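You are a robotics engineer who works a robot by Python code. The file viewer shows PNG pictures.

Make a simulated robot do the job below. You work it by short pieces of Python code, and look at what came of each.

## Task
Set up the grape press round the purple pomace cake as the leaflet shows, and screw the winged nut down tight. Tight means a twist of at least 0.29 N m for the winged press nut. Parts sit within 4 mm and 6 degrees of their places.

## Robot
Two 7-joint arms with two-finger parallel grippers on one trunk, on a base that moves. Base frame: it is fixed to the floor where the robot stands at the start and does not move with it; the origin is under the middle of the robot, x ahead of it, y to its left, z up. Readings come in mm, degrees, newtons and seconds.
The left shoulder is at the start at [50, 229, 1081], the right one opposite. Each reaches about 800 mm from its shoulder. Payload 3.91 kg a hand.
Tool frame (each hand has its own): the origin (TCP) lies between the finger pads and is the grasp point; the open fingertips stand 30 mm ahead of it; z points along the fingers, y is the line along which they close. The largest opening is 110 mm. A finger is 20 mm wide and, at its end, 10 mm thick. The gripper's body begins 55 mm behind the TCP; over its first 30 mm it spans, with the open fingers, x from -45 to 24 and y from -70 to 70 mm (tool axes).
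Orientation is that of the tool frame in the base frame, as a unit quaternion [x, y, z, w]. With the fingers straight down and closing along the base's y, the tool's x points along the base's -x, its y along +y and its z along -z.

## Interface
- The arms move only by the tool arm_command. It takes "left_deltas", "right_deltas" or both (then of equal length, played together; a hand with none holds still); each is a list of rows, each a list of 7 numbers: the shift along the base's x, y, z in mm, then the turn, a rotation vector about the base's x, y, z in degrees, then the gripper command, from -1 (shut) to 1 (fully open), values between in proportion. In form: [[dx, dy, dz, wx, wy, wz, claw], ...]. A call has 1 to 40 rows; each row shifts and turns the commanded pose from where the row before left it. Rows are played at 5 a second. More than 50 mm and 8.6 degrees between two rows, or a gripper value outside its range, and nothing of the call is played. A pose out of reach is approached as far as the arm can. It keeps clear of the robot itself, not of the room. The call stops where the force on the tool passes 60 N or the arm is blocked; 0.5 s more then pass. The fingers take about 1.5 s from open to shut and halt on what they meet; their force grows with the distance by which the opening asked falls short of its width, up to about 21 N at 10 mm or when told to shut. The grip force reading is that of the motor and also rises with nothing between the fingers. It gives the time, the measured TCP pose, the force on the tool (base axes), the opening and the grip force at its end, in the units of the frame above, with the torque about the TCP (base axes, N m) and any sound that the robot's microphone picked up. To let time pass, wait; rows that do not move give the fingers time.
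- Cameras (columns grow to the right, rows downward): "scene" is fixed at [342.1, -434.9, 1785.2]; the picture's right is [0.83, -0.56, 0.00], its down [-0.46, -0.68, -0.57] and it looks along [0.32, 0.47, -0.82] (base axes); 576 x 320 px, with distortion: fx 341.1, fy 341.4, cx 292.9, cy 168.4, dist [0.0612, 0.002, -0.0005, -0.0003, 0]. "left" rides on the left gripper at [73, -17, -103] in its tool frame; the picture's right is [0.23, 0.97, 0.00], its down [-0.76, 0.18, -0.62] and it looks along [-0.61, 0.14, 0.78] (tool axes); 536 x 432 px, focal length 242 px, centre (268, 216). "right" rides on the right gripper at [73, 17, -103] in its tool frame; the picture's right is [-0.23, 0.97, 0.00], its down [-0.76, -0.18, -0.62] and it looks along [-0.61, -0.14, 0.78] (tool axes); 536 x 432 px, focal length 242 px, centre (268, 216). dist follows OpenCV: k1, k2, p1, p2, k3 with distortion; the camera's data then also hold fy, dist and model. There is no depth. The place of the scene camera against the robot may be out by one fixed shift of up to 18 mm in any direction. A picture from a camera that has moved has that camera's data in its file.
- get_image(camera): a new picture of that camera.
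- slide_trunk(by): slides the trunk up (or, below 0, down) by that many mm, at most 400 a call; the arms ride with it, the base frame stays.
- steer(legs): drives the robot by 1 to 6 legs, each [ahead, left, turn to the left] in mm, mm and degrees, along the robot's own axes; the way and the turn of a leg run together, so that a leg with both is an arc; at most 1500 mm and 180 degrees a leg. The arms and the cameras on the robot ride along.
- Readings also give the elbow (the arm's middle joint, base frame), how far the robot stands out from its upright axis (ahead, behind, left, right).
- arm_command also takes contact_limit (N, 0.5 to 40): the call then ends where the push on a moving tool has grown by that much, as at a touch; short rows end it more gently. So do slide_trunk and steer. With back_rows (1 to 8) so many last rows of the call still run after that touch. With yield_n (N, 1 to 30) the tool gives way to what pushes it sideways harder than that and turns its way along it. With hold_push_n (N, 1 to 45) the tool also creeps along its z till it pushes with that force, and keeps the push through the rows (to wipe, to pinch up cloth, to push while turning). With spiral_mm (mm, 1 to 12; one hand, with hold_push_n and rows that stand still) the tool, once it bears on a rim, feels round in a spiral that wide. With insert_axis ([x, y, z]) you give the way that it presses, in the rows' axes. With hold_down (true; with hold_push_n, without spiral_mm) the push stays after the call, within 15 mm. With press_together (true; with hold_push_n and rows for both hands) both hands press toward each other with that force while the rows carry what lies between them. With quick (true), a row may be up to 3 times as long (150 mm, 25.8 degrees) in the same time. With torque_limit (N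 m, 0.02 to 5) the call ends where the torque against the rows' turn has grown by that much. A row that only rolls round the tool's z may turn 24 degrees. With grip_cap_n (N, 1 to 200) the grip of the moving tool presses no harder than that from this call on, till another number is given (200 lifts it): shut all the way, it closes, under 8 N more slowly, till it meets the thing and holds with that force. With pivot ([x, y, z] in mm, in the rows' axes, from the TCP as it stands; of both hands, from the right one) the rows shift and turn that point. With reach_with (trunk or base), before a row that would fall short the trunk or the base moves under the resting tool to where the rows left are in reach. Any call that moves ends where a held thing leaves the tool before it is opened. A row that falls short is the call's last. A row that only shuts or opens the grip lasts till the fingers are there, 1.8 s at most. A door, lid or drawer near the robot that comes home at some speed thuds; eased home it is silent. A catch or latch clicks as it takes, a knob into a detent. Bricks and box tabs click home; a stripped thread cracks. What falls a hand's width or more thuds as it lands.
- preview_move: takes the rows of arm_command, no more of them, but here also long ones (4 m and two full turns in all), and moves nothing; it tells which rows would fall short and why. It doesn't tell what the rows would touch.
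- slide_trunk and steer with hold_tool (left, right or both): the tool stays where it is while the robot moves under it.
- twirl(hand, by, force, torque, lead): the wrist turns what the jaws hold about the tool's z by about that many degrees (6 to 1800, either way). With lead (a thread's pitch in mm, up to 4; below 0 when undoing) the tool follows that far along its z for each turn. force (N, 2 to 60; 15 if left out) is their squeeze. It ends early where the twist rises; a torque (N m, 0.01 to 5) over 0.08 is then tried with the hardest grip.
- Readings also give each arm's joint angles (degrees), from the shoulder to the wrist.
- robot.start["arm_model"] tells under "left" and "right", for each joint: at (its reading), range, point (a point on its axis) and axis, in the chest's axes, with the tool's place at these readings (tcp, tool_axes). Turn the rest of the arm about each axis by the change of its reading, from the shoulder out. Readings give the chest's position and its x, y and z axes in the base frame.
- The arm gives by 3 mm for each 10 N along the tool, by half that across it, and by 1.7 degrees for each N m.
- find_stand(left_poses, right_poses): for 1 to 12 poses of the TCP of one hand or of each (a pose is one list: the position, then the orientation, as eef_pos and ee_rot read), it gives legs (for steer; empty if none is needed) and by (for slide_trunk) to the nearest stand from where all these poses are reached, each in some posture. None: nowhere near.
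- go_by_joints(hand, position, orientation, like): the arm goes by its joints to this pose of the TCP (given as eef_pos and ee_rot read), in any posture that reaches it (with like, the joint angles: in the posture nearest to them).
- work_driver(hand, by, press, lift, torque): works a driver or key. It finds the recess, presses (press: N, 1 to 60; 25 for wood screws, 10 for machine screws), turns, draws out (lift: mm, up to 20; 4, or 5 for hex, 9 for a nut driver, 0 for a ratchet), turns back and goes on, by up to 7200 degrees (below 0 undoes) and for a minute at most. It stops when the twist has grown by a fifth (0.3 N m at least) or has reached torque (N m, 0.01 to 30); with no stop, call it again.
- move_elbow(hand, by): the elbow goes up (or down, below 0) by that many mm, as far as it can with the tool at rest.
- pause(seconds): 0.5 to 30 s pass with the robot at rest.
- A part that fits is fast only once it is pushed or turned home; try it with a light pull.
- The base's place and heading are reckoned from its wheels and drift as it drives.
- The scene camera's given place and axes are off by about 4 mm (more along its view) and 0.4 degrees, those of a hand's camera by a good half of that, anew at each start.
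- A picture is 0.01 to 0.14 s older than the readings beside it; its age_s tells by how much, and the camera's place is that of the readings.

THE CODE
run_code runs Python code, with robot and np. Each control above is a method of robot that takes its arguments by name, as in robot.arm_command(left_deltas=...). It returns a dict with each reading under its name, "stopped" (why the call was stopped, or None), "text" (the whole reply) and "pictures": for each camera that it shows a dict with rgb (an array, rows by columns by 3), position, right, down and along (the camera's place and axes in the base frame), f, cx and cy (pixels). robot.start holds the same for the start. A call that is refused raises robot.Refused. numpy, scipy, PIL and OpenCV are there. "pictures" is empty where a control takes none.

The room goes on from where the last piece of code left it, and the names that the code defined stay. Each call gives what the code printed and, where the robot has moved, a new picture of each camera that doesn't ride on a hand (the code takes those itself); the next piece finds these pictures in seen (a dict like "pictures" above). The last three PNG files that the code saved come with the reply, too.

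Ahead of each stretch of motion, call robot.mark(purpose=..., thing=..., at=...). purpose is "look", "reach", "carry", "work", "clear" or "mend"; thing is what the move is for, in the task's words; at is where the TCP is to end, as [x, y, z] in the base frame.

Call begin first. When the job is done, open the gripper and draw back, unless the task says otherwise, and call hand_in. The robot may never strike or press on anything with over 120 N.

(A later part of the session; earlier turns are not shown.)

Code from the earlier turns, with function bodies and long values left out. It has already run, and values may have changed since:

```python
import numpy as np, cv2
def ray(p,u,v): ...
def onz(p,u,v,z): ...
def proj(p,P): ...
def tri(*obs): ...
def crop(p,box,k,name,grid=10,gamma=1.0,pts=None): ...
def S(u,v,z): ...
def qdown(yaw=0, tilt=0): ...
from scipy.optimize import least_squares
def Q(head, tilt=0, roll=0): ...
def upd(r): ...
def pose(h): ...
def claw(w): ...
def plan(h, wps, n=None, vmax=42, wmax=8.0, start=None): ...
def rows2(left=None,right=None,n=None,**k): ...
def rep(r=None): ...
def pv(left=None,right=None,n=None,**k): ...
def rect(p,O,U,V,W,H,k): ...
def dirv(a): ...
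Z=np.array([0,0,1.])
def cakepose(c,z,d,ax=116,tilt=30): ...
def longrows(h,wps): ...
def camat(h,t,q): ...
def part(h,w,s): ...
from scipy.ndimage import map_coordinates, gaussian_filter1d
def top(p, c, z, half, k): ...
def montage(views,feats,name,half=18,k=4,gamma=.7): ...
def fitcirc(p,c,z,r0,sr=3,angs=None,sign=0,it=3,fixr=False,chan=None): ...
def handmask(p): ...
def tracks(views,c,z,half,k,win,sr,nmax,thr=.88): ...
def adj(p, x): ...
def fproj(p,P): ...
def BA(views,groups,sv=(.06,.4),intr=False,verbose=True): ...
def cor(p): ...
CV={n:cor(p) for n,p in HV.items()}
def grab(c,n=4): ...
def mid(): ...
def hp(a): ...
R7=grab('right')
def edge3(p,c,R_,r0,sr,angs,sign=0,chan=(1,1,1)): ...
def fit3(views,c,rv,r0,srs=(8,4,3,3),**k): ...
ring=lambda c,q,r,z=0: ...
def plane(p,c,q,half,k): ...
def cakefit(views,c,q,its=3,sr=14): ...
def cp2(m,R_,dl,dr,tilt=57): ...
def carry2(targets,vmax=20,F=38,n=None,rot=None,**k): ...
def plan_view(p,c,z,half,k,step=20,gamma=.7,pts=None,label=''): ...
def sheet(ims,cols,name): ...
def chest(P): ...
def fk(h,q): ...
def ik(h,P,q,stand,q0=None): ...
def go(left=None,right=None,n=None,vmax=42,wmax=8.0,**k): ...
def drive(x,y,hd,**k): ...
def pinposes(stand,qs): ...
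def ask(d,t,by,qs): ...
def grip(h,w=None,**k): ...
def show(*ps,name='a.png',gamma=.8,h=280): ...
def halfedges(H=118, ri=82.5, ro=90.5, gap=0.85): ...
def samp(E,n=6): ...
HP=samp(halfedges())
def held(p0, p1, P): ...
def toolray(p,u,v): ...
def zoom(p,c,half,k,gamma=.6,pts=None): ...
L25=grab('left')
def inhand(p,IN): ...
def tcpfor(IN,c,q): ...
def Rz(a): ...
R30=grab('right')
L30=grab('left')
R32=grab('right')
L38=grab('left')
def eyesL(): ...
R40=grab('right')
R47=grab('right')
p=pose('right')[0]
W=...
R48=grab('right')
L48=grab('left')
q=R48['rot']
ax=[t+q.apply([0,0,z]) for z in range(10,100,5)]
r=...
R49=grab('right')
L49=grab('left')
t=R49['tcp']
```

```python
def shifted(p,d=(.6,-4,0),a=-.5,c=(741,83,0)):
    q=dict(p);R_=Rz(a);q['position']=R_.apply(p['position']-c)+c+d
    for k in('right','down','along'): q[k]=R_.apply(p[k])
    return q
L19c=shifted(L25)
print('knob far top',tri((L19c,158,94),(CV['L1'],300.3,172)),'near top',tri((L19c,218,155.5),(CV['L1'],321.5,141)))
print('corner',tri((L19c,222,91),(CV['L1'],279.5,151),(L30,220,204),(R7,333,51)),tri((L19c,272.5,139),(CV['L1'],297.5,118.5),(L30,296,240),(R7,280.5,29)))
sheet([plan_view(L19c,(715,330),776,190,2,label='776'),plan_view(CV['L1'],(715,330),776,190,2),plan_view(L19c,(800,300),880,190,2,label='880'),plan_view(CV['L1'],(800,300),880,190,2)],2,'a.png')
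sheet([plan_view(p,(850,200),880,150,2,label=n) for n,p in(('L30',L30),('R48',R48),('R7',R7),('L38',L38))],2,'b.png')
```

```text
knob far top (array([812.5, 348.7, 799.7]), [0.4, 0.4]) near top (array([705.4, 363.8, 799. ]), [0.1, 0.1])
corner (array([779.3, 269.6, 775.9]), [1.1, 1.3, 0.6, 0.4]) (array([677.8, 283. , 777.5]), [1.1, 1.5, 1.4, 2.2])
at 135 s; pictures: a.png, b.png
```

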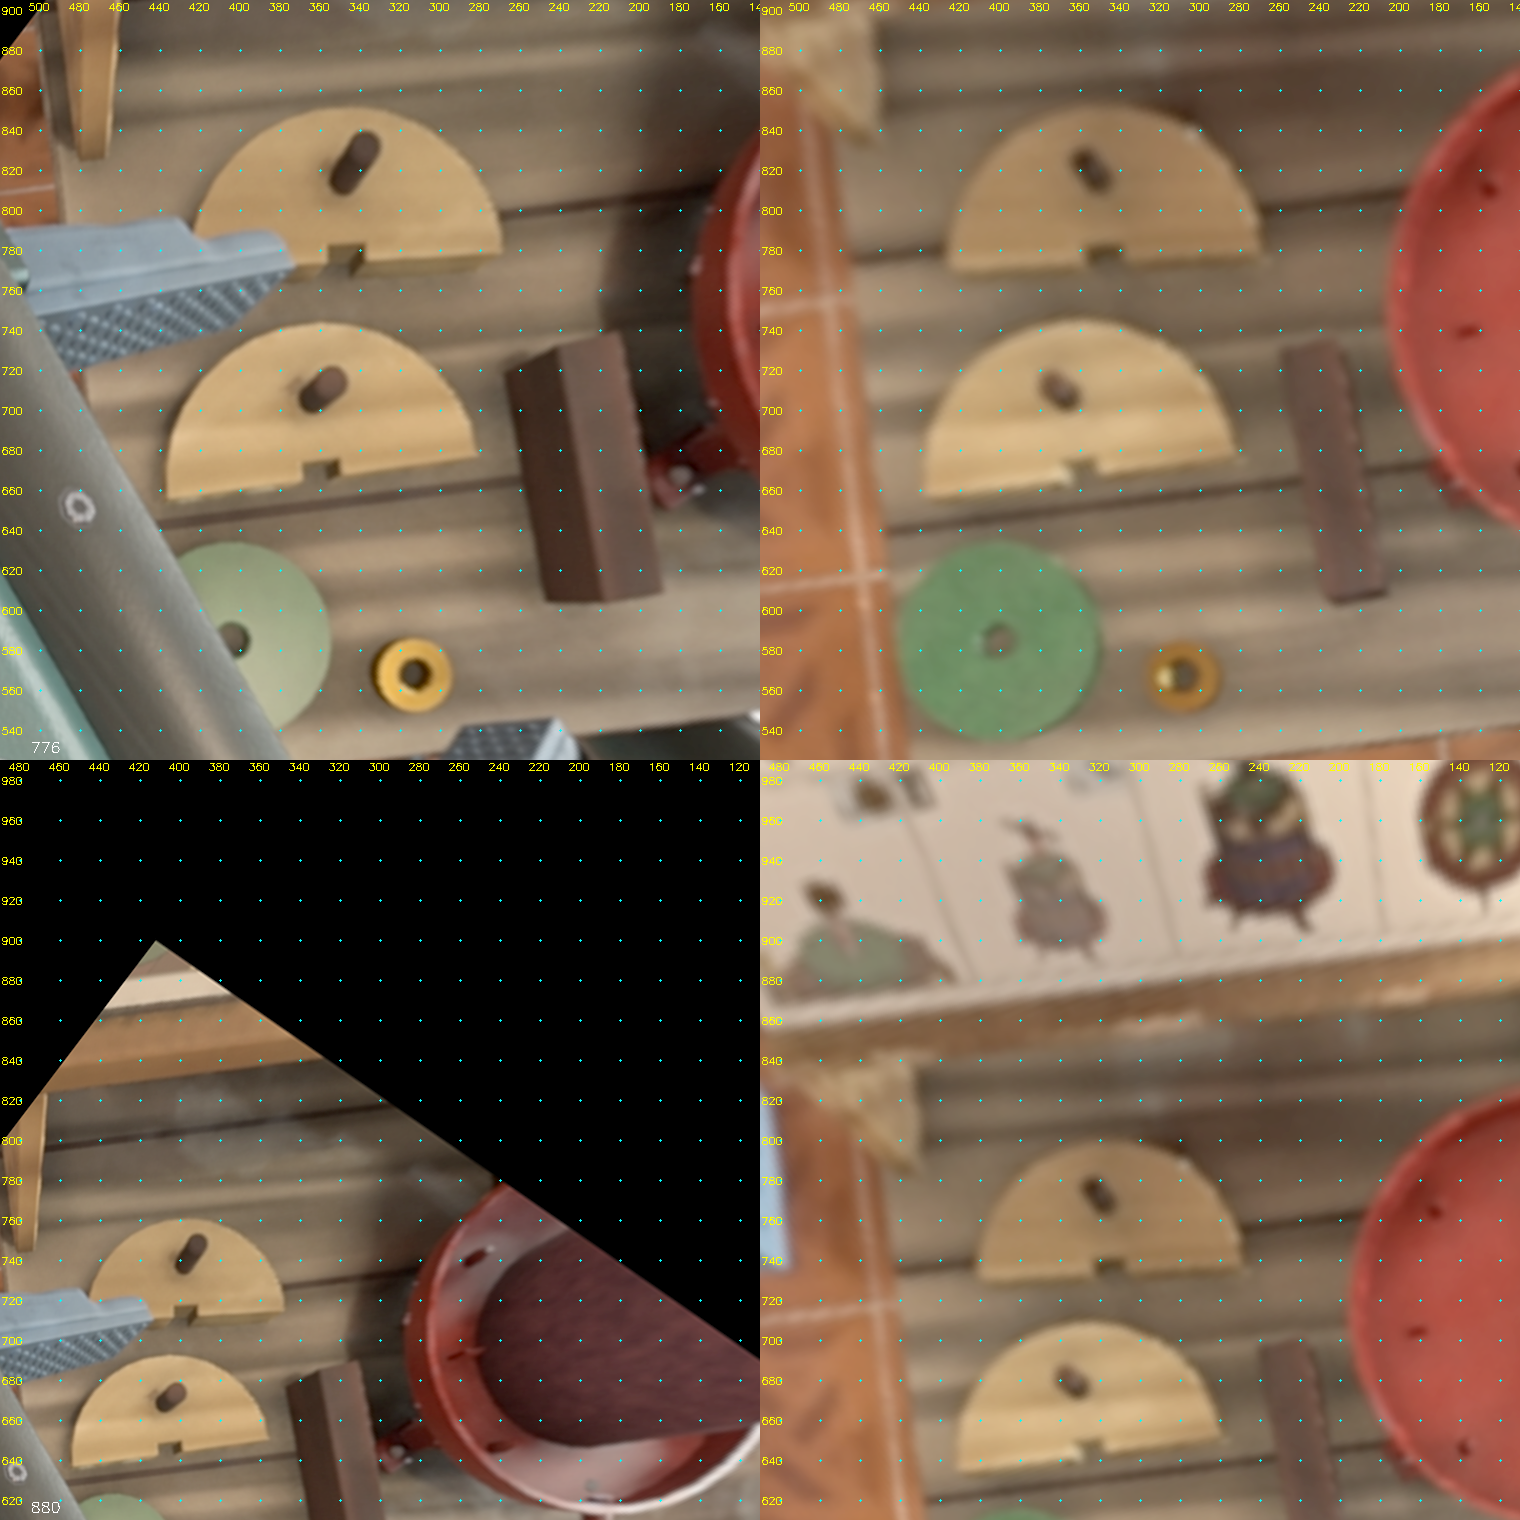

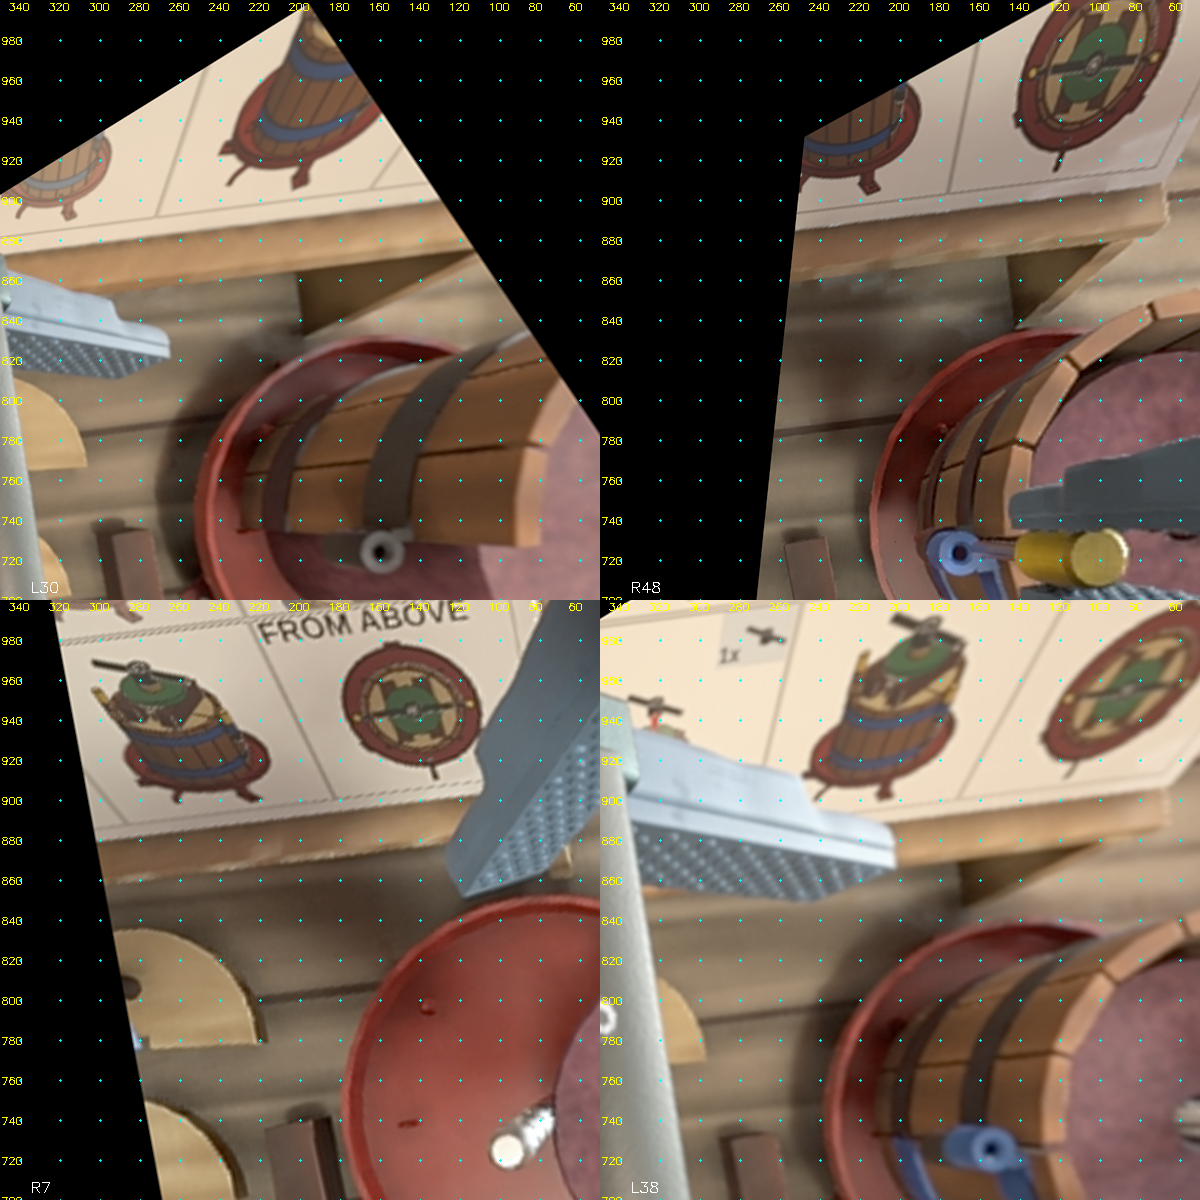

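```python
print('block2',[tri((R30,u,v),(R32,a,b),(R40,c,d)) for u,v,a,b,c,d in((413,137,407,137,461,170.5),(415.5,153.5,407.5,167,462.5,185.5))],onz(R30,527,87,793),onz(R30,524,106,793))
robot.mark(purpose='clear',thing='second yellow pin',at=[727,183,990])
grip('right',32)
p=pose('right')[0]
WR=[(p+[0,2,35],None,None),((800,150,1030),Q(85),None),((860,0,1020),Q(55,4),None),((1020,-185,900),Q(12,12),claw(50))]
WL=[(pose('left')[0]+[0,8,-5],Q(-90,50),claw(100)),((765,343,960),Q(-160,0),claw(40)),((800,347,870),Q(-177,-10),claw(32))]
pv(left=WL,right=WR)
print(robot.preview_move(left_deltas=longrows('left',WL+[(np.array(P),q,0) for P,q in(((808,348,815),Q(-177,-10)),((770,250,1020),Q(-173,-10)),((776,84,1020),Q(-173,-10)),((776,84,960),Q(-173,-10)),((776,200,1020),Q(-173,-10)),((705,364,815),Q(-173)))]))['text'])
```

```text
block2 [(array([ 998.4, -201. ,  787.7]), [0.7, 2.0, 2.7]), (array([1000. , -221.1,  798. ]), [1.5, 1.6, 0.2])] [1116.13212126 -168.6419981   793.        ] [1120.59994654 -191.00752151  793.        ]
stopped: None | t 135.2
left [ 738.5  320.5 1054.9] z [ 0.127 -0.832 -0.54 ] x [ 0.086 -0.533  0.841] F [-0.5, -0.3, -0.4] T [0.02, 0.01, 0.02] w 110.0 0.0 
   J [81.9, 72.2, -84.6, 106.2, -39.6, 62.4, -72.3] elb [428.9, 579.3, 1166.2]
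right [727.  181.4 953.1] z [ 0.003  0.    -1.   ] x [-0.123  0.992 -0.   ] F [0.3, 0.3, -0.2] T [-0.01, -0.01, -0.01] w 31.4 0.0 
   J [97.5, 1.5, -104.7, 92.9, -83.1, 75.2, 2.7] elb [757.2, -108.3, 1217.6]
base [367.0, 37.0, 10.5] chest [364.1, 40.9, 1181.1]
>> right joints allow a turn about the tool's z of: [170.0, -170.0]
>> stops so far: 2
17 rows: every row is in reach
left hand would fall short: row 5, 6, 7, 8, 9 (row 5: the arm would meet the other arm; short by 153.0 mm and 2.0 degrees; another posture of the arm reaches the last pose; with reach_with the robot looks for a place from which the rows are in reach)
at 135 s; pictures: scene
```

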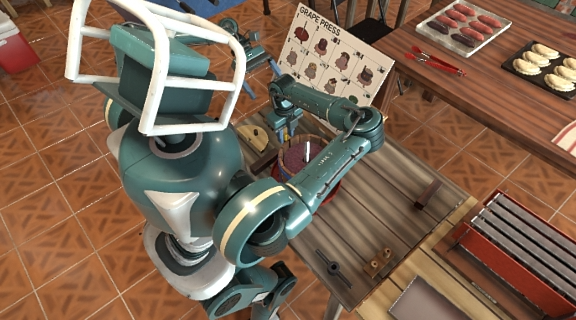

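```python
robot.mark(purpose='reach',thing='far half board',at=[808,348,815])
go(left=WL,right=WR,vmax=36)
L50=grab('left');R50=grab('right');print(L50['tcp'])
show(L50,R50)
sheet([plan_view(L50,(800,345),776,90,4,step=10),plan_view(L50,(800,345),799.5,90,4,step=10)],2,'b.png')
print(robot.preview_move(left_deltas=longrows('left',[(np.array(P),q,0) for P,q in(((808,348,815),Q(-177,-10)),((770,250,1020),Q(-173,-10)),((776,84,1020),Q(-173,-10)),((776,84,960),Q(-173,-10)),((776,200,1020),Q(-173,-10)),((705,364,815),Q(-173)))]))['text'])
```

```text
stopped: None | t 139.4
left [801.5 347.4 872.6] z [ 0.175  0.011 -0.985] x [-0.983 -0.051 -0.175] F [0.2, 1.1, -0.4] T [0.01, -0.02, 0.01] w 32.6 0.0 
   J [79.3, 48.7, -98.1, 100.7, -108.0, 68.8, -131.2] elb [543.8, 529.7, 1138.0]
right [1019.6 -186.6  901. ] z [ 0.207  0.042 -0.977] x [0.955 0.205 0.212] F [-0.2, 0.1, 0.4] T [-0.02, 0.01, -0.03] w 50.4 0.1 
   J [89.9, 43.1, -109.5, 65.6, -86.5, 60.6, 21.4] elb [726.4, -328.2, 1174.3]
base [367.0, 37.0, 10.5] chest [363.8, 41.4, 1182.3]
>> left joints allow a turn about the tool's z of: [40.0, -310.0]
>> right joints allow a turn about the tool's z of: [150.0, -190.0]
>> stops so far: 2
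[801.21508878 347.90348459 873.00762407]
every row is in reach
at 139 s; pictures: scene, a.png, b.png
```

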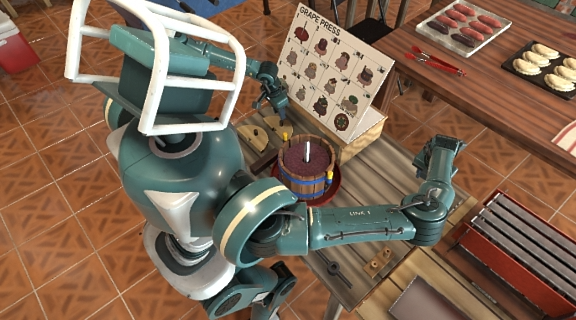

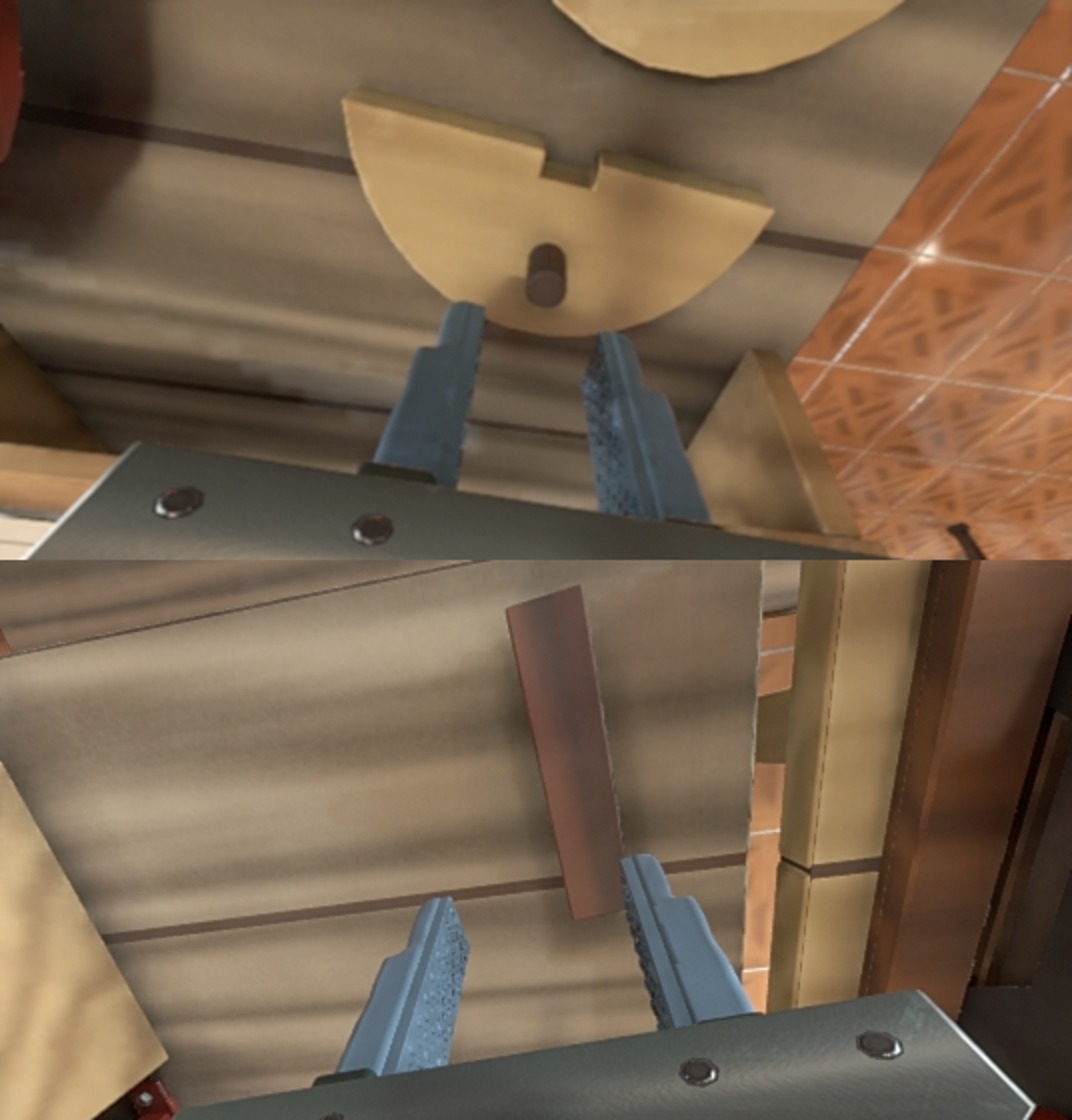

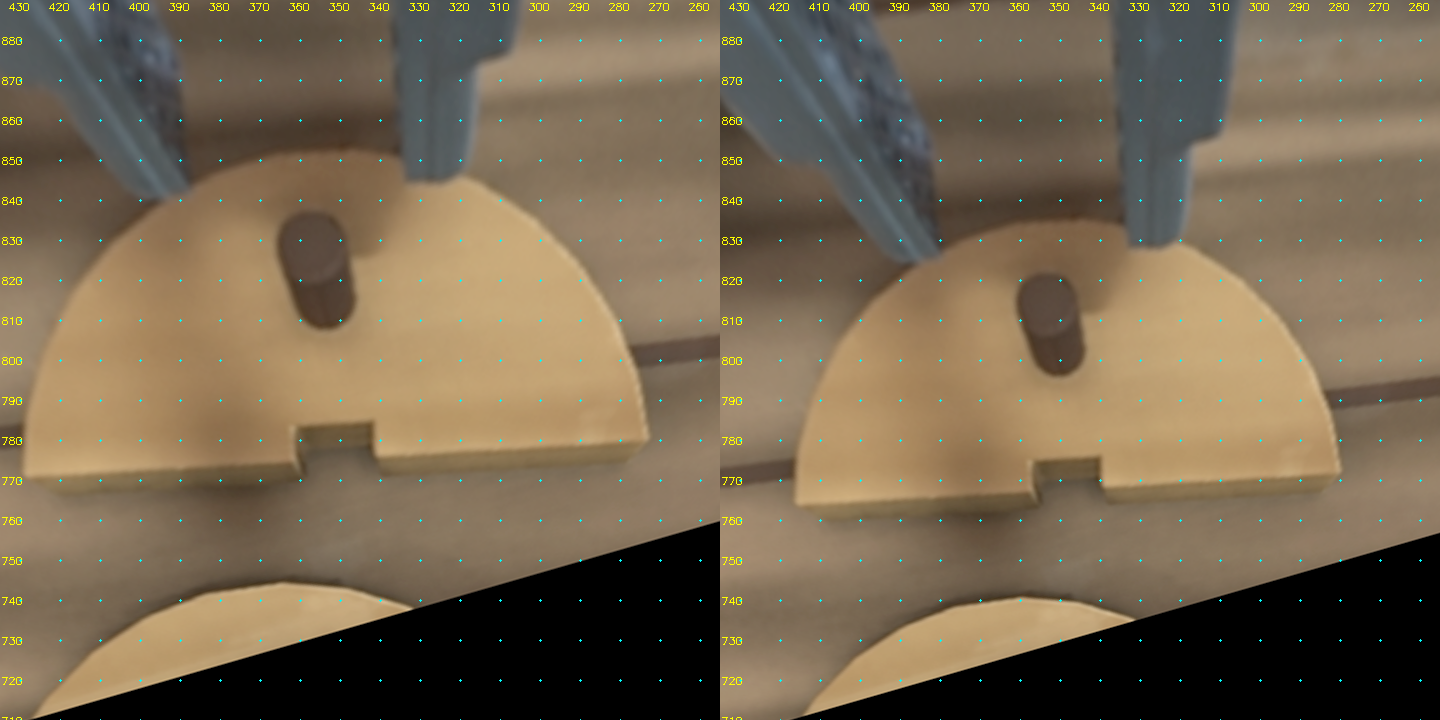

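```python
r=go(left=[((806,352.6,840),Q(-176.7,-10),None),((810.6,353.1,813),None,None)],vmax=12,contact_limit=6)
if not r['stopped']:
    grip('left')
    L51=grab('left');print(L51['tcp'])
    BP=np.vstack([[78*dirv(a) for a in np.arange(-89,90,178/30)],samp([(np.array([1,s*10.,0]),np.array([1,s*78.,0])) for s in(-1,1)]+[(np.array([9.5,-10,0]),np.array([9.5,10,0]))])])
    sheet([plan_view(L51,(800,350),776,90,5,step=10,pts=Rz(3.3).apply(BP)+[774.7,351,776])],1,'b.png')
```

```text
stopped: None | t 142.4
left [808.9 350.9 811.3] z [ 0.173  0.011 -0.985] x [-0.983 -0.059 -0.173] F [0.3, -0.1, -0.1] T [0.0, -0.01, 0.01] w 32.6 0.0 
   J [74.2, 44.8, -101.7, 92.7, -111.2, 61.2, -131.8] elb [554.0, 516.0, 1111.2]
right [1019.6 -186.4  901.1] z [ 0.21   0.04  -0.977] x [0.955 0.206 0.213] F [-0.2, 0.7, -0.3] T [-0.04, 0.0, 0.01] w 50.4 0.1 
   J [89.9, 43.1, -109.5, 65.6, -86.6, 60.7, 21.4] elb [726.4, -328.2, 1174.3]
base [367.0, 37.0, 10.5] chest [363.8, 41.5, 1181.9]
>> left joints allow a turn about the tool's z of: [40.0, -340.0]
>> stops so far: 2
stopped: None | t 143.2
left [808.9 351.1 811.4] z [ 0.173  0.011 -0.985] x [-0.983 -0.059 -0.173] F [0.4, 0.7, 0.3] T [0.04, -0.07, -0.01] w 15.3 20.8 
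   J [74.2, 44.8, -101.6, 92.8, -111.2, 61.3, -131.7] elb [554.1, 516.6, 1114.8]
right [1019.6 -186.4  901.2] z [ 0.21   0.04  -0.977] x [0.955 0.206 0.213] F [0.0, -0.9, 1.0] T [0.0, 0.0, -0.01] w 50.4 0.0 
   J [89.9, 43.1, -109.5, 65.6, -86.6, 60.7, 21.4] elb [726.4, -328.2, 1174.3]
base [367.0, 37.0, 10.5] chest [363.8, 41.5, 1181.9]
>> left joints allow a turn about the tool's z of: [40.0, -340.0]
>> stops so far: 2
[808.79382896 350.9555041  810.87399099]
at 143 s; pictures: scene, b.png
```

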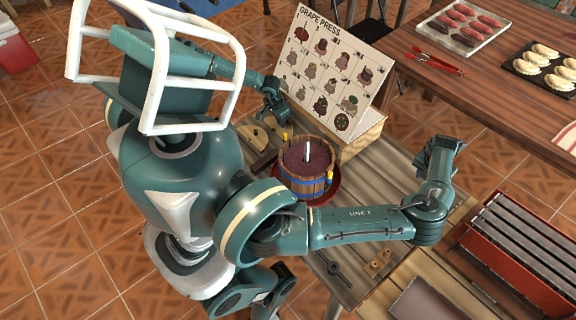

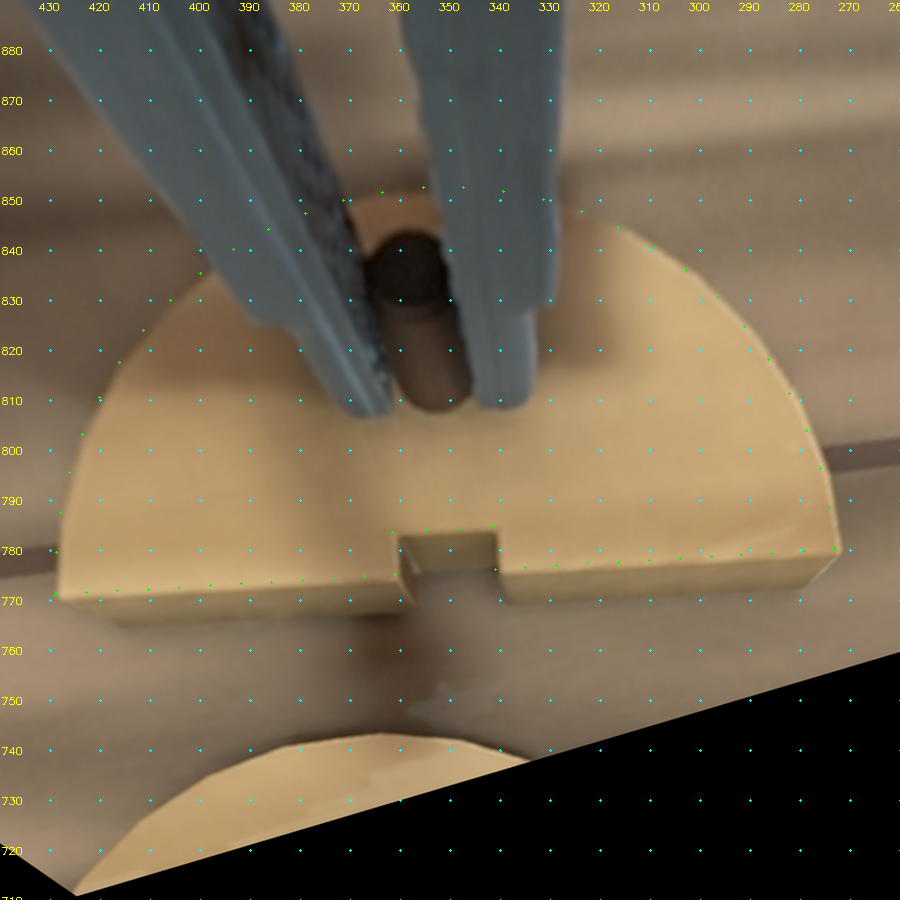

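```python
IN1=(L51['rot'].inv().apply(np.array([774.0,350.3,776])-L51['tcp']),L51['rot'].inv()*Rz(3.3))
SP3=np.array([741.0,79.8,0]);TA=7.2;ex,ey=dirv(TA),dirv(TA+90)
def wp(IN,c,a): t,q=tcpfor(IN,c,Rz(a));return (t,q,None)
robot.mark(purpose='carry',thing='far half board',at=[776,84,956])
W=[wp(IN1,[768,350,800],3.3),wp(IN1,[742,335,900],5),wp(IN1,SP3+18*ex+215*ey+968*Z,TA),wp(IN1,SP3+18*ex+40*ey+966*Z,TA),wp(IN1,SP3+12*ex+950*Z,TA)]
go(left=W,vmax=26)
L52=grab('left');c,q=inhand(L52,IN1);print(c,q.as_rotvec(degrees=True))
show(L52)
print('spindle',fitcirc(L52,SP3,1003,5,2.5))
sheet([plan_view(L52,(750,80),c[2],100,4,step=10,pts=q.apply(BP)+c),plan_view(L52,(750,80),927,100,4,step=10,pts=np.vstack([Rz(8.2).apply(HP)+[741,79.8,809],Rz(188.2).apply(HP)+[741,79.8,809]]))],2,'b.png')
```

```text
stopped: None | t 147.3
left [785.9  85.4 986.3] z [ 0.172  0.025 -0.985] x [-0.977 -0.124 -0.174] F [-0.7, -0.3, -0.9] T [0.01, 0.03, 0.0] w 15.3 20.7 
   J [92.0, 10.8, -93.3, 98.6, -98.6, 86.0, -94.8] elb [669.0, 370.2, 1188.9]
right [1019.6 -186.6  901.1] z [ 0.21   0.04  -0.977] x [0.955 0.206 0.213] F [-0.2, 0.1, 0.0] T [-0.01, 0.01, -0.03] w 50.4 0.1 
   J [90.6, 43.1, -110.2, 65.8, -86.1, 60.7, 21.5] elb [726.4, -328.2, 1174.3]
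base [367.0, 37.0, 10.5] chest [364.2, 40.8, 1179.2]
>> left joints allow a turn about the tool's z of: [70.0, -280.0]
>> stops so far: 2
[751.72504957  82.95555458 951.34745749] [ 0.09533058 -0.10941619  7.14689728]
spindle (array([ 740.63,   81.47, 1003.  ]), 4.91, 0.0, 72)
at 147 s; pictures: scene, a.png, b.png
```

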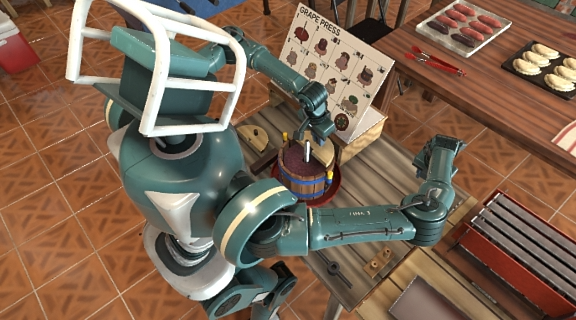

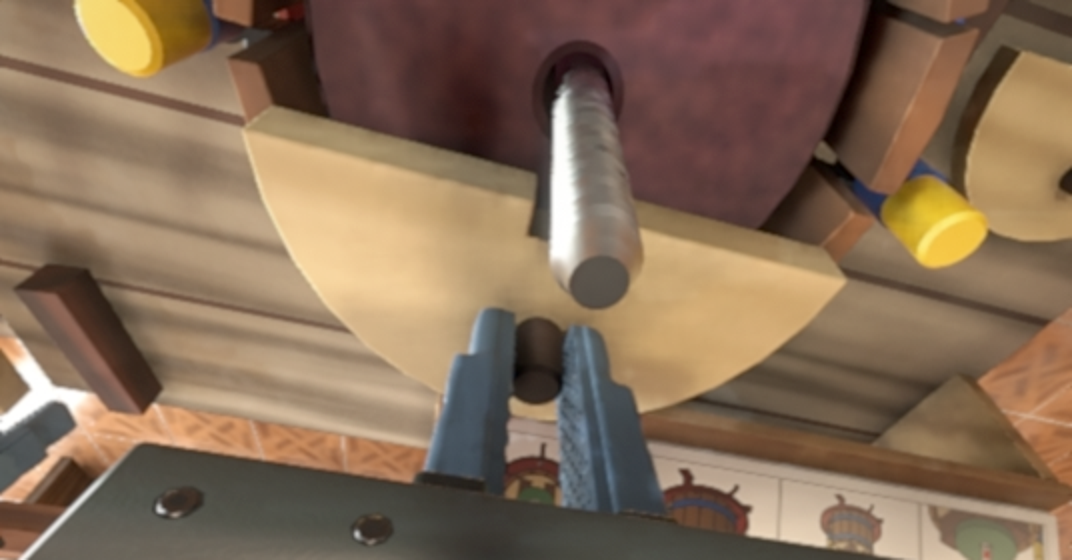

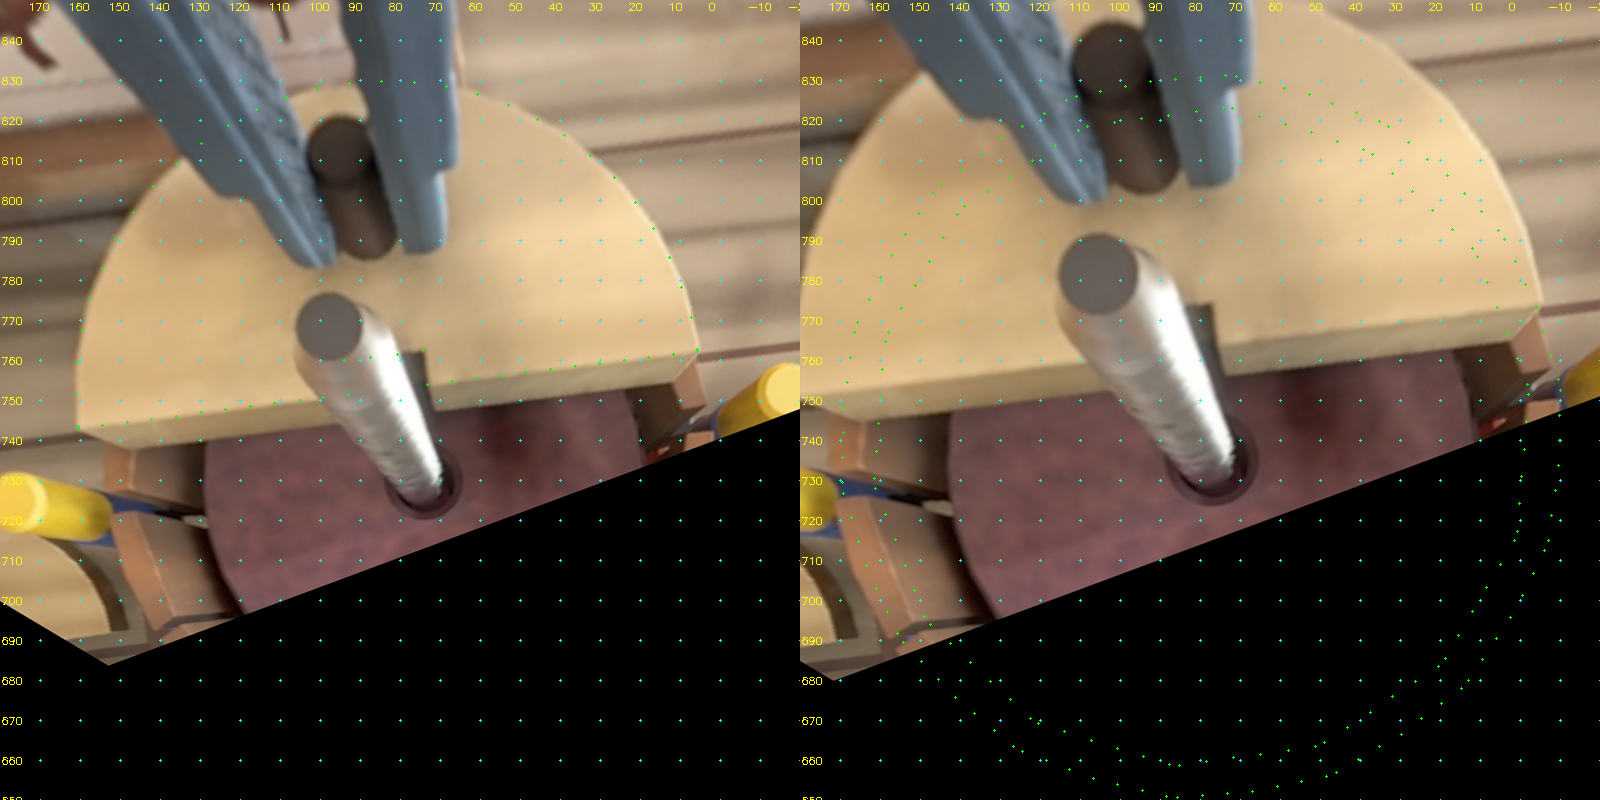

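```python
W=[wp(IN1,[741.6,81.3,946],TA),wp(IN1,[741.2,81.2,937],TA)]
go(left=W,n=4)
r=upd(robot.arm_command(left_deltas=[[0,0,-3.5,0,0,0,-1]]*3+[[0,0,-2,0,0,0,-1]]*6,contact_limit=4));rep(r)
L53=grab('left');c,q=inhand(L53,IN1);print(c,q.as_rotvec(degrees=True))
show(L53)
sheet([plan_view(L53,(750,80),c[2],100,4,step=10,pts=q.apply(BP)+c)],1,'b.png')
```

```text
stopped: None | t 148.5
left [776.5  82.6 969.9] z [ 0.171  0.015 -0.985] x [-0.978 -0.123 -0.171] F [0.3, -0.2, -0.5] T [-0.02, -0.05, 0.0] w 15.3 21.0 
   J [90.5, 11.1, -94.4, 100.5, -100.2, 84.7, -92.8] elb [668.3, 370.0, 1181.9]
right [1019.6 -186.4  901.1] z [ 0.21   0.04  -0.977] x [0.955 0.206 0.213] F [0.2, -1.0, -0.4] T [0.01, 0.02, 0.02] w 50.4 0.1 
   J [90.6, 43.1, -110.2, 65.8, -86.1, 60.7, 21.5] elb [726.4, -328.2, 1174.3]
base [367.0, 37.0, 10.5] chest [364.2, 41.0, 1179.2]
>> left joints allow a turn about the tool's z of: [80.0, -280.0]
>> stops so far: 2
stopped: stopped in row 6 (left hand): the force on the tool changed by as much as was asked; the commanded pose now lies on the row's line, as far along as the tool got | t 150.2
left [775.7  84.  958.3] z [ 0.171  0.019 -0.985] x [-0.977 -0.127 -0.172] F [0.0, 0.0, 1.3] T [0.02, -0.06, 0.01] w 15.3 21.1 
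   J [89.5, 10.9, -95.4, 100.3, -101.4, 83.9, -92.6] elb [666.8, 367.9, 1175.3]
right [1019.5 -186.4  901.1] z [ 0.21   0.04  -0.977] x [0.955 0.206 0.213] F [-0.3, -0.2, -0.2] T [0.0, -0.02, 0.0] w 50.4 0.0 
   J [90.6, 43.1, -110.2, 65.8, -86.1, 60.7, 21.4] elb [726.4, -328.2, 1174.3]
base [367.0, 37.0, 10.5] chest [364.1, 41.0, 1179.2]
>> left joints allow a turn about the tool's z of: [80.0, -280.0]
>> stops so far: 2
>> stopped in row 6 (left hand): the force on the tool changed by as much as was asked; the commanded pose now lies on the row's line, as far along as the tool got
[742.15584417  80.69160463 924.35470861] [-0.24046284  0.07480185  7.16877325]
at 150 s; pictures: scene, a.png, b.png
```

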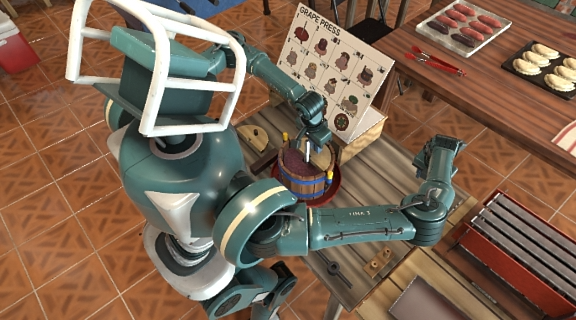

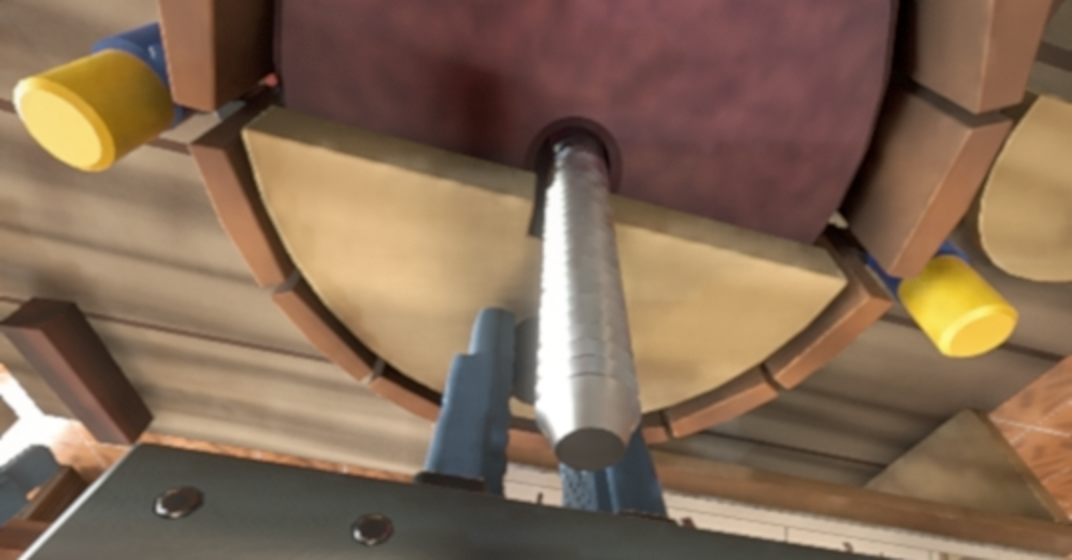

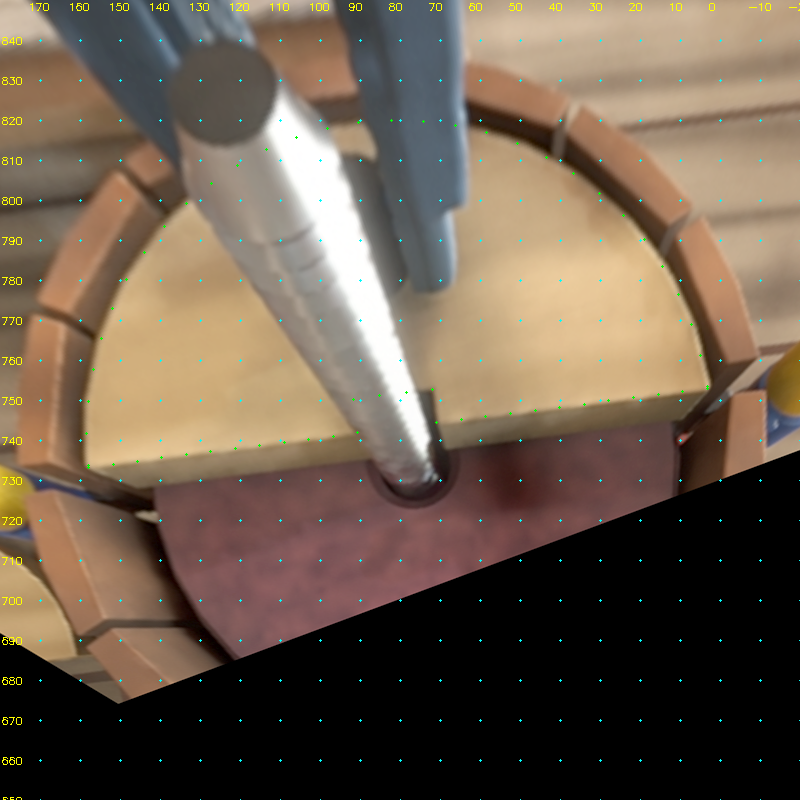

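```python
robot.mark(purpose='clear',thing='far half board',at=[776,90,995])
grip('left',32)
L54=grab('left')
robot.mark(purpose='reach',thing='near half board',at=[705,364,811])
p=pose('left')[0]
go(left=[(p+[0,0,28],None,None),((765,190,1000),Q(-172,-7),None),((712,345,930),Q(-172,0),None),((705,364,865),None,None)],vmax=32)
L55=grab('left');print(L55['tcp'])
show(L54,L55)
sheet([plan_view(L55,(690,360),776,90,4,step=10,pts=Rz(8).apply(BP)+[666.5,359.5,776]),plan_view(L55,(690,360),799.5,90,4,step=10)],2,'b.png')
```

```text
stopped: None | t 150.8
left [775.6  84.  958.3] z [ 0.172  0.021 -0.985] x [-0.977 -0.126 -0.174] F [0.3, 0.1, 0.3] T [0.01, 0.04, 0.03] w 32.1 0.0 
   J [89.5, 10.9, -95.4, 100.3, -101.4, 84.0, -92.6] elb [666.8, 367.9, 1175.3]
right [1019.6 -186.4  901.2] z [ 0.21   0.04  -0.977] x [0.955 0.206 0.213] F [-0.4, -0.4, 0.2] T [0.04, 0.0, 0.0] w 50.4 0.0 
   J [90.6, 43.1, -110.2, 65.8, -86.1, 60.7, 21.4] elb [726.4, -328.2, 1174.3]
base [367.0, 37.0, 10.5] chest [364.1, 41.0, 1179.2]
>> left joints allow a turn about the tool's z of: [80.0, -280.0]
>> stops so far: 2
stopped: None | t 154.0
left [704.9 363.8 863.9] z [ 0.  0. -1.] x [-0.991 -0.136 -0.   ] F [-0.3, -0.2, 0.3] T [-0.05, -0.03, 0.01] w 32.1 0.1 
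   J [79.3, 59.2, -101.2, 113.8, -103.7, 73.8, -125.4] elb [496.0, 556.0, 1143.1]
right [1019.5 -186.3  901.2] z [ 0.21   0.04  -0.977] x [0.955 0.206 0.213] F [-1.0, -0.3, 0.2] T [-0.01, -0.02, -0.04] w 50.4 0.1 
   J [90.6, 43.1, -110.2, 65.8, -86.1, 60.7, 21.5] elb [726.4, -328.2, 1174.3]
base [367.0, 37.0, 10.5] chest [364.1, 41.0, 1179.1]
>> left joints allow a turn about the tool's z of: [40.0, -300.0]
>> stops so far: 2
[705.94126644 363.25039718 864.74179889]
at 154 s; pictures: scene, a.png, b.png
```

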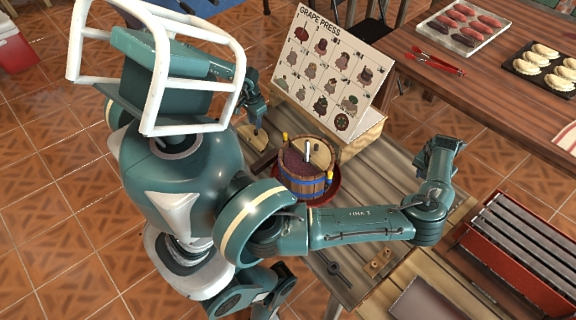

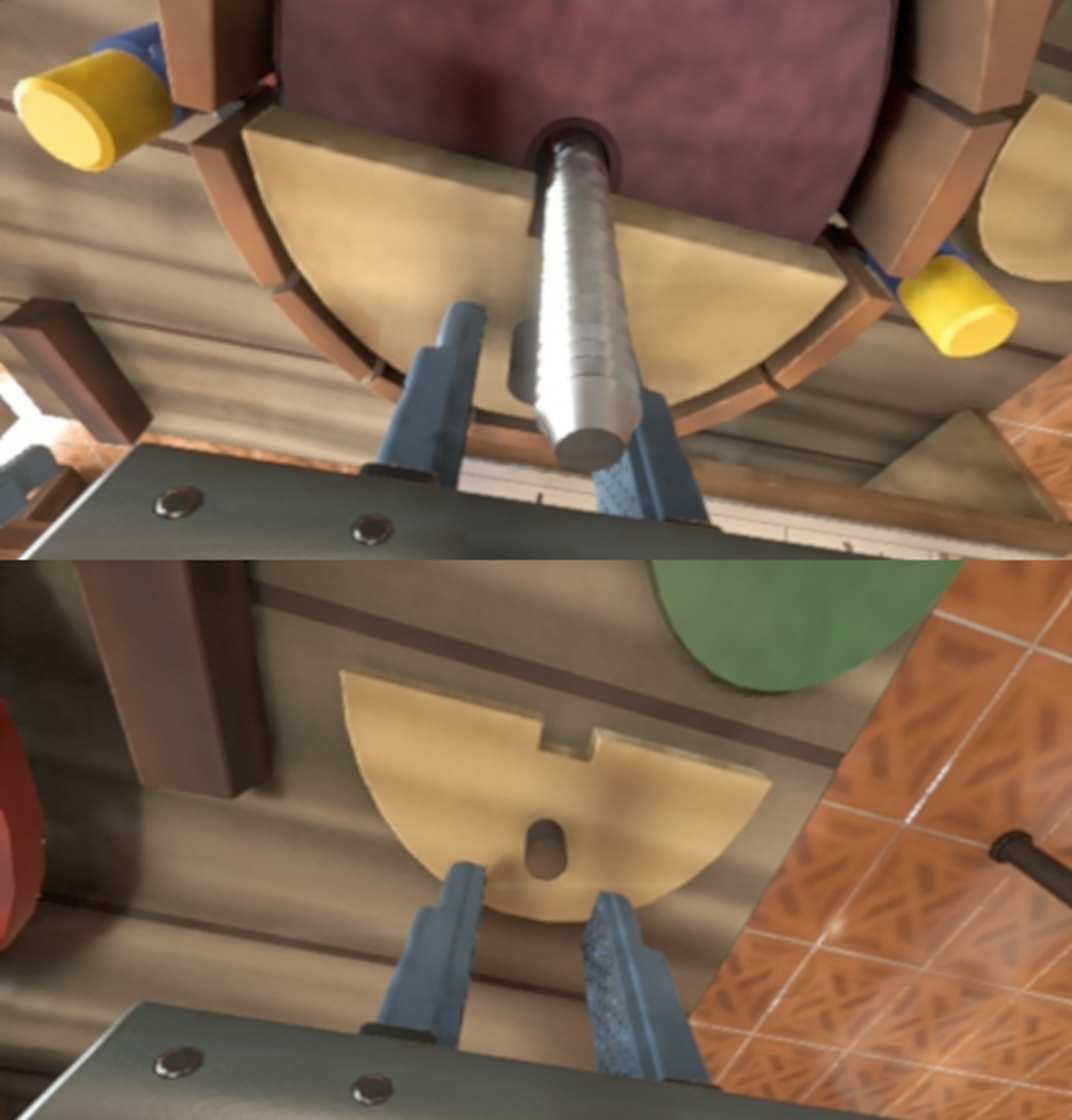

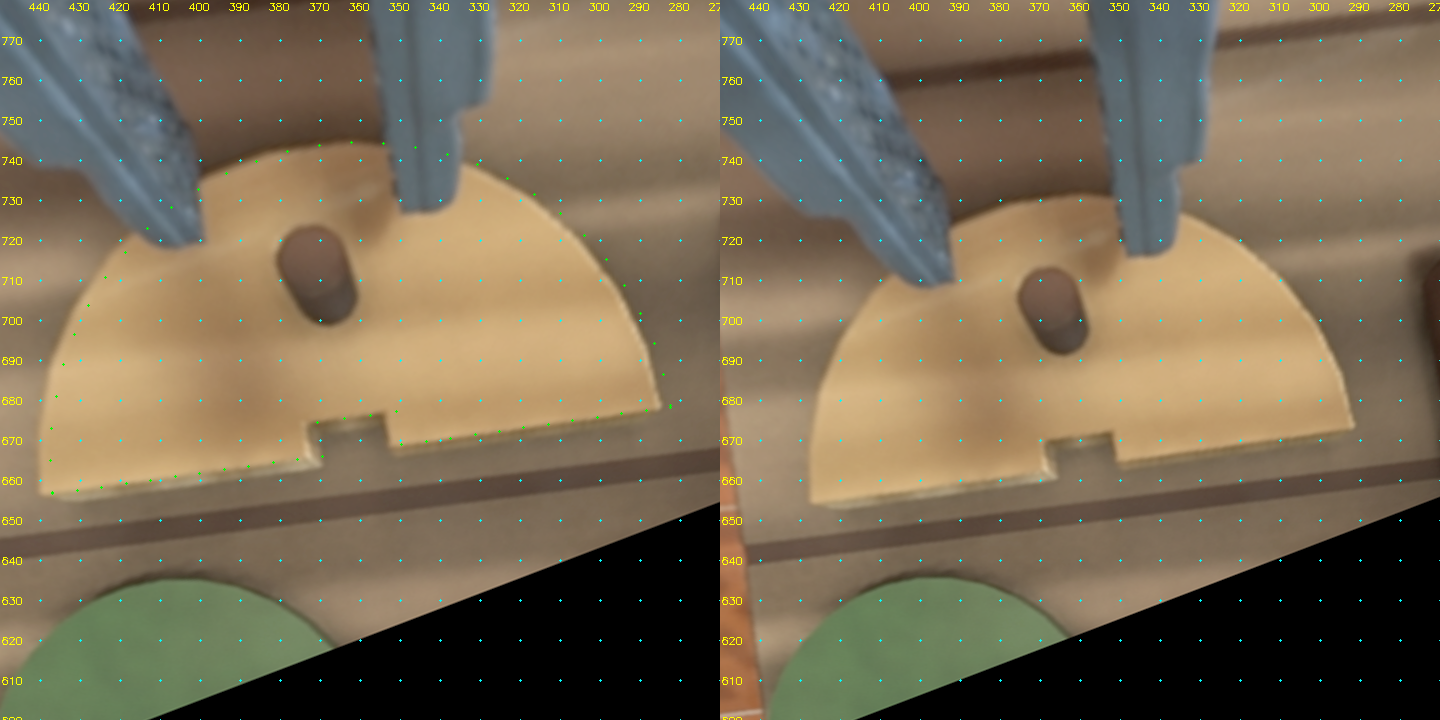

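```python
go(left=[((706,367,835),Q(-172.2),None),((706,367.3,810.5),None,None)],vmax=18)
grip('left')
L56=grab('left');print(L56['tcp'])
def fitboard(p,c,a):
    # fit of the top outline: arc and straight edge
    x=np.array([c[0],c[1],a],float);img=p['rgb'].astype(float)@[1,1,-.5]
    Pm=[(78*dirv(t),dirv(t)) for t in np.r_[np.arange(-85,-30,4),np.arange(45,86,4)]]+[(np.array([1,y,0.]),dirv(180)) for y in np.r_[np.arange(-72,-14,4),np.arange(22,73,4)]]
    P=np.array([m[0] for m in Pm]);N=np.array([m[1] for m in Pm])
    for sr in(3,2,1.5):
        R_=Rz(x[2]);s=np.arange(-sr,sr,.1);Wd=(R_.apply(P)+[x[0],x[1],c[2]])[:,None]+R_.apply(N)[:,None]*s[None,:,None]
        uv=fproj(p,Wd.reshape(-1,3)).reshape(len(P),-1,2);g=-np.gradient(map_coordinates(img,[uv[...,1],uv[...,0]],order=3,mode='nearest'),axis=1);E=Wd[np.arange(len(P)),g.argmax(1)]
        f=lambda x:((Rz(x[2]).inv().apply(E-[x[0],x[1],c[2]])-P)*N).sum(1)
        o=least_squares(f,x,loss='cauchy',f_scale=.3);x=o.x
    print('board',x.round(2),np.median(abs(o.fun)).round(2));return np.r_[x[:2],c[2]],x[2]
c,a_=fitboard(L56,[666.3,362,776],7.8)
im0=plan_view(L56,(690,360),776,100,4,step=10,pts=Rz(a_).apply(BP)+c)
IN2=(L56['rot'].inv().apply(c-L56['tcp']),L56['rot'].inv()*Rz(a_))
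SP3=np.array([740.7,81.0,0])
robot.mark(purpose='carry',thing='near half board',at=[701,76,957])
p=pose('left')[0]
W=[(p+[0,0,45],Q(-165),None),((690,335,930),Q(-95),None),((675,280,995),Q(-25),None),wp(IN2,SP3-20*ex+120*ey+968*Z,TA+180),wp(IN2,SP3-18*ex+40*ey+966*Z,TA+180),wp(IN2,SP3-12*ex+950*Z,TA+180)]
pv(left=W,vmax=26,wmax=7.5);go(left=W,vmax=26,wmax=7.5)
L57=grab('left');c,q=inhand(L57,IN2);print(c,q.as_rotvec(degrees=True))
show(L57)
print('spindle',fitcirc(L57,SP3,1003,5,2.5))
sheet([im0,plan_view(L57,(730,80),c[2],100,4,step=10,pts=q.apply(BP)+c)],2,'b.png')
```

```text
stopped: None | t 155.7
left [705.5 367.3 811.1] z [ 0.  0. -1.] x [-0.991 -0.136 -0.   ] F [-0.3, 0.0, 0.1] T [0.01, -0.03, 0.0] w 32.1 0.1 
   J [73.3, 56.9, -103.3, 108.5, -108.5, 67.6, -126.1] elb [499.2, 556.1, 1122.7]
right [1019.6 -186.4  901.2] z [ 0.21   0.04  -0.977] x [0.955 0.206 0.213] F [0.2, -0.2, -0.2] T [0.0, 0.0, -0.03] w 50.4 0.1 
   J [90.6, 43.1, -110.2, 65.8, -86.1, 60.7, 21.5] elb [726.4, -328.2, 1174.3]
base [367.0, 37.0, 10.5] chest [364.1, 41.0, 1179.1]
>> left joints allow a turn about the tool's z of: [50.0, -300.0]
>> stops so far: 2
stopped: None | t 156.4
left [705.5 367.3 811. ] z [ 0.  0. -1.] x [-0.991 -0.136 -0.   ] F [-1.7, 0.6, 0.1] T [0.0, 0.0, -0.01] w 15.1 20.9 
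   J [73.3, 56.9, -103.3, 108.5, -108.5, 67.6, -126.1] elb [499.2, 556.1, 1122.7]
right [1019.6 -186.4  901.2] z [ 0.21   0.04  -0.977] x [0.955 0.206 0.213] F [0.0, -0.3, -0.8] T [0.0, -0.02, 0.0] w 50.4 0.1 
   J [90.6, 43.1, -110.2, 65.8, -86.1, 60.7, 21.5] elb [726.4, -328.2, 1174.3]
base [367.0, 37.0, 10.5] chest [364.1, 41.0, 1179.0]
>> left joints allow a turn about the tool's z of: [50.0, -300.0]
>> stops so far: 2
[705.59449288 367.34083482 810.72353712]
board [666.19 362.53   8.1 ] 0.11
32 rows: every row is in reach
stopped: None | t 163.3
left [689.5  75.4 982.6] z [ 0.004  0.004 -1.   ] x [0.993 0.12  0.004] F [1.0, 0.6, -1.3] T [0.0, 0.02, 0.0] w 15.0 21.1 
   J [88.2, 12.0, -89.4, 111.9, -91.8, 91.0, 96.4] elb [664.5, 377.1, 1170.6]
right [1019.6 -186.4  901.2] z [ 0.21   0.04  -0.977] x [0.955 0.206 0.213] F [-0.9, 0.0, -0.9] T [-0.02, 0.0, 0.02] w 50.4 0.2 
   J [90.6, 43.1, -110.2, 65.8, -86.1, 60.7, 21.5] elb [726.4, -328.2, 1174.3]
base [367.0, 37.0, 10.5] chest [364.2, 41.0, 1179.2]
>> left joints allow a turn about the tool's z of: [260.0, -70.0]
>> stops so far: 2
[729.23211057  80.04139154 948.5014807 ] [   0.29082901    0.34545241 -172.87414097]
spindle (array([ 740.25,   78.93, 1003.  ]), 4.99, 0.11, 66)
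at 163 s; pictures: scene, a.png, b.png
```

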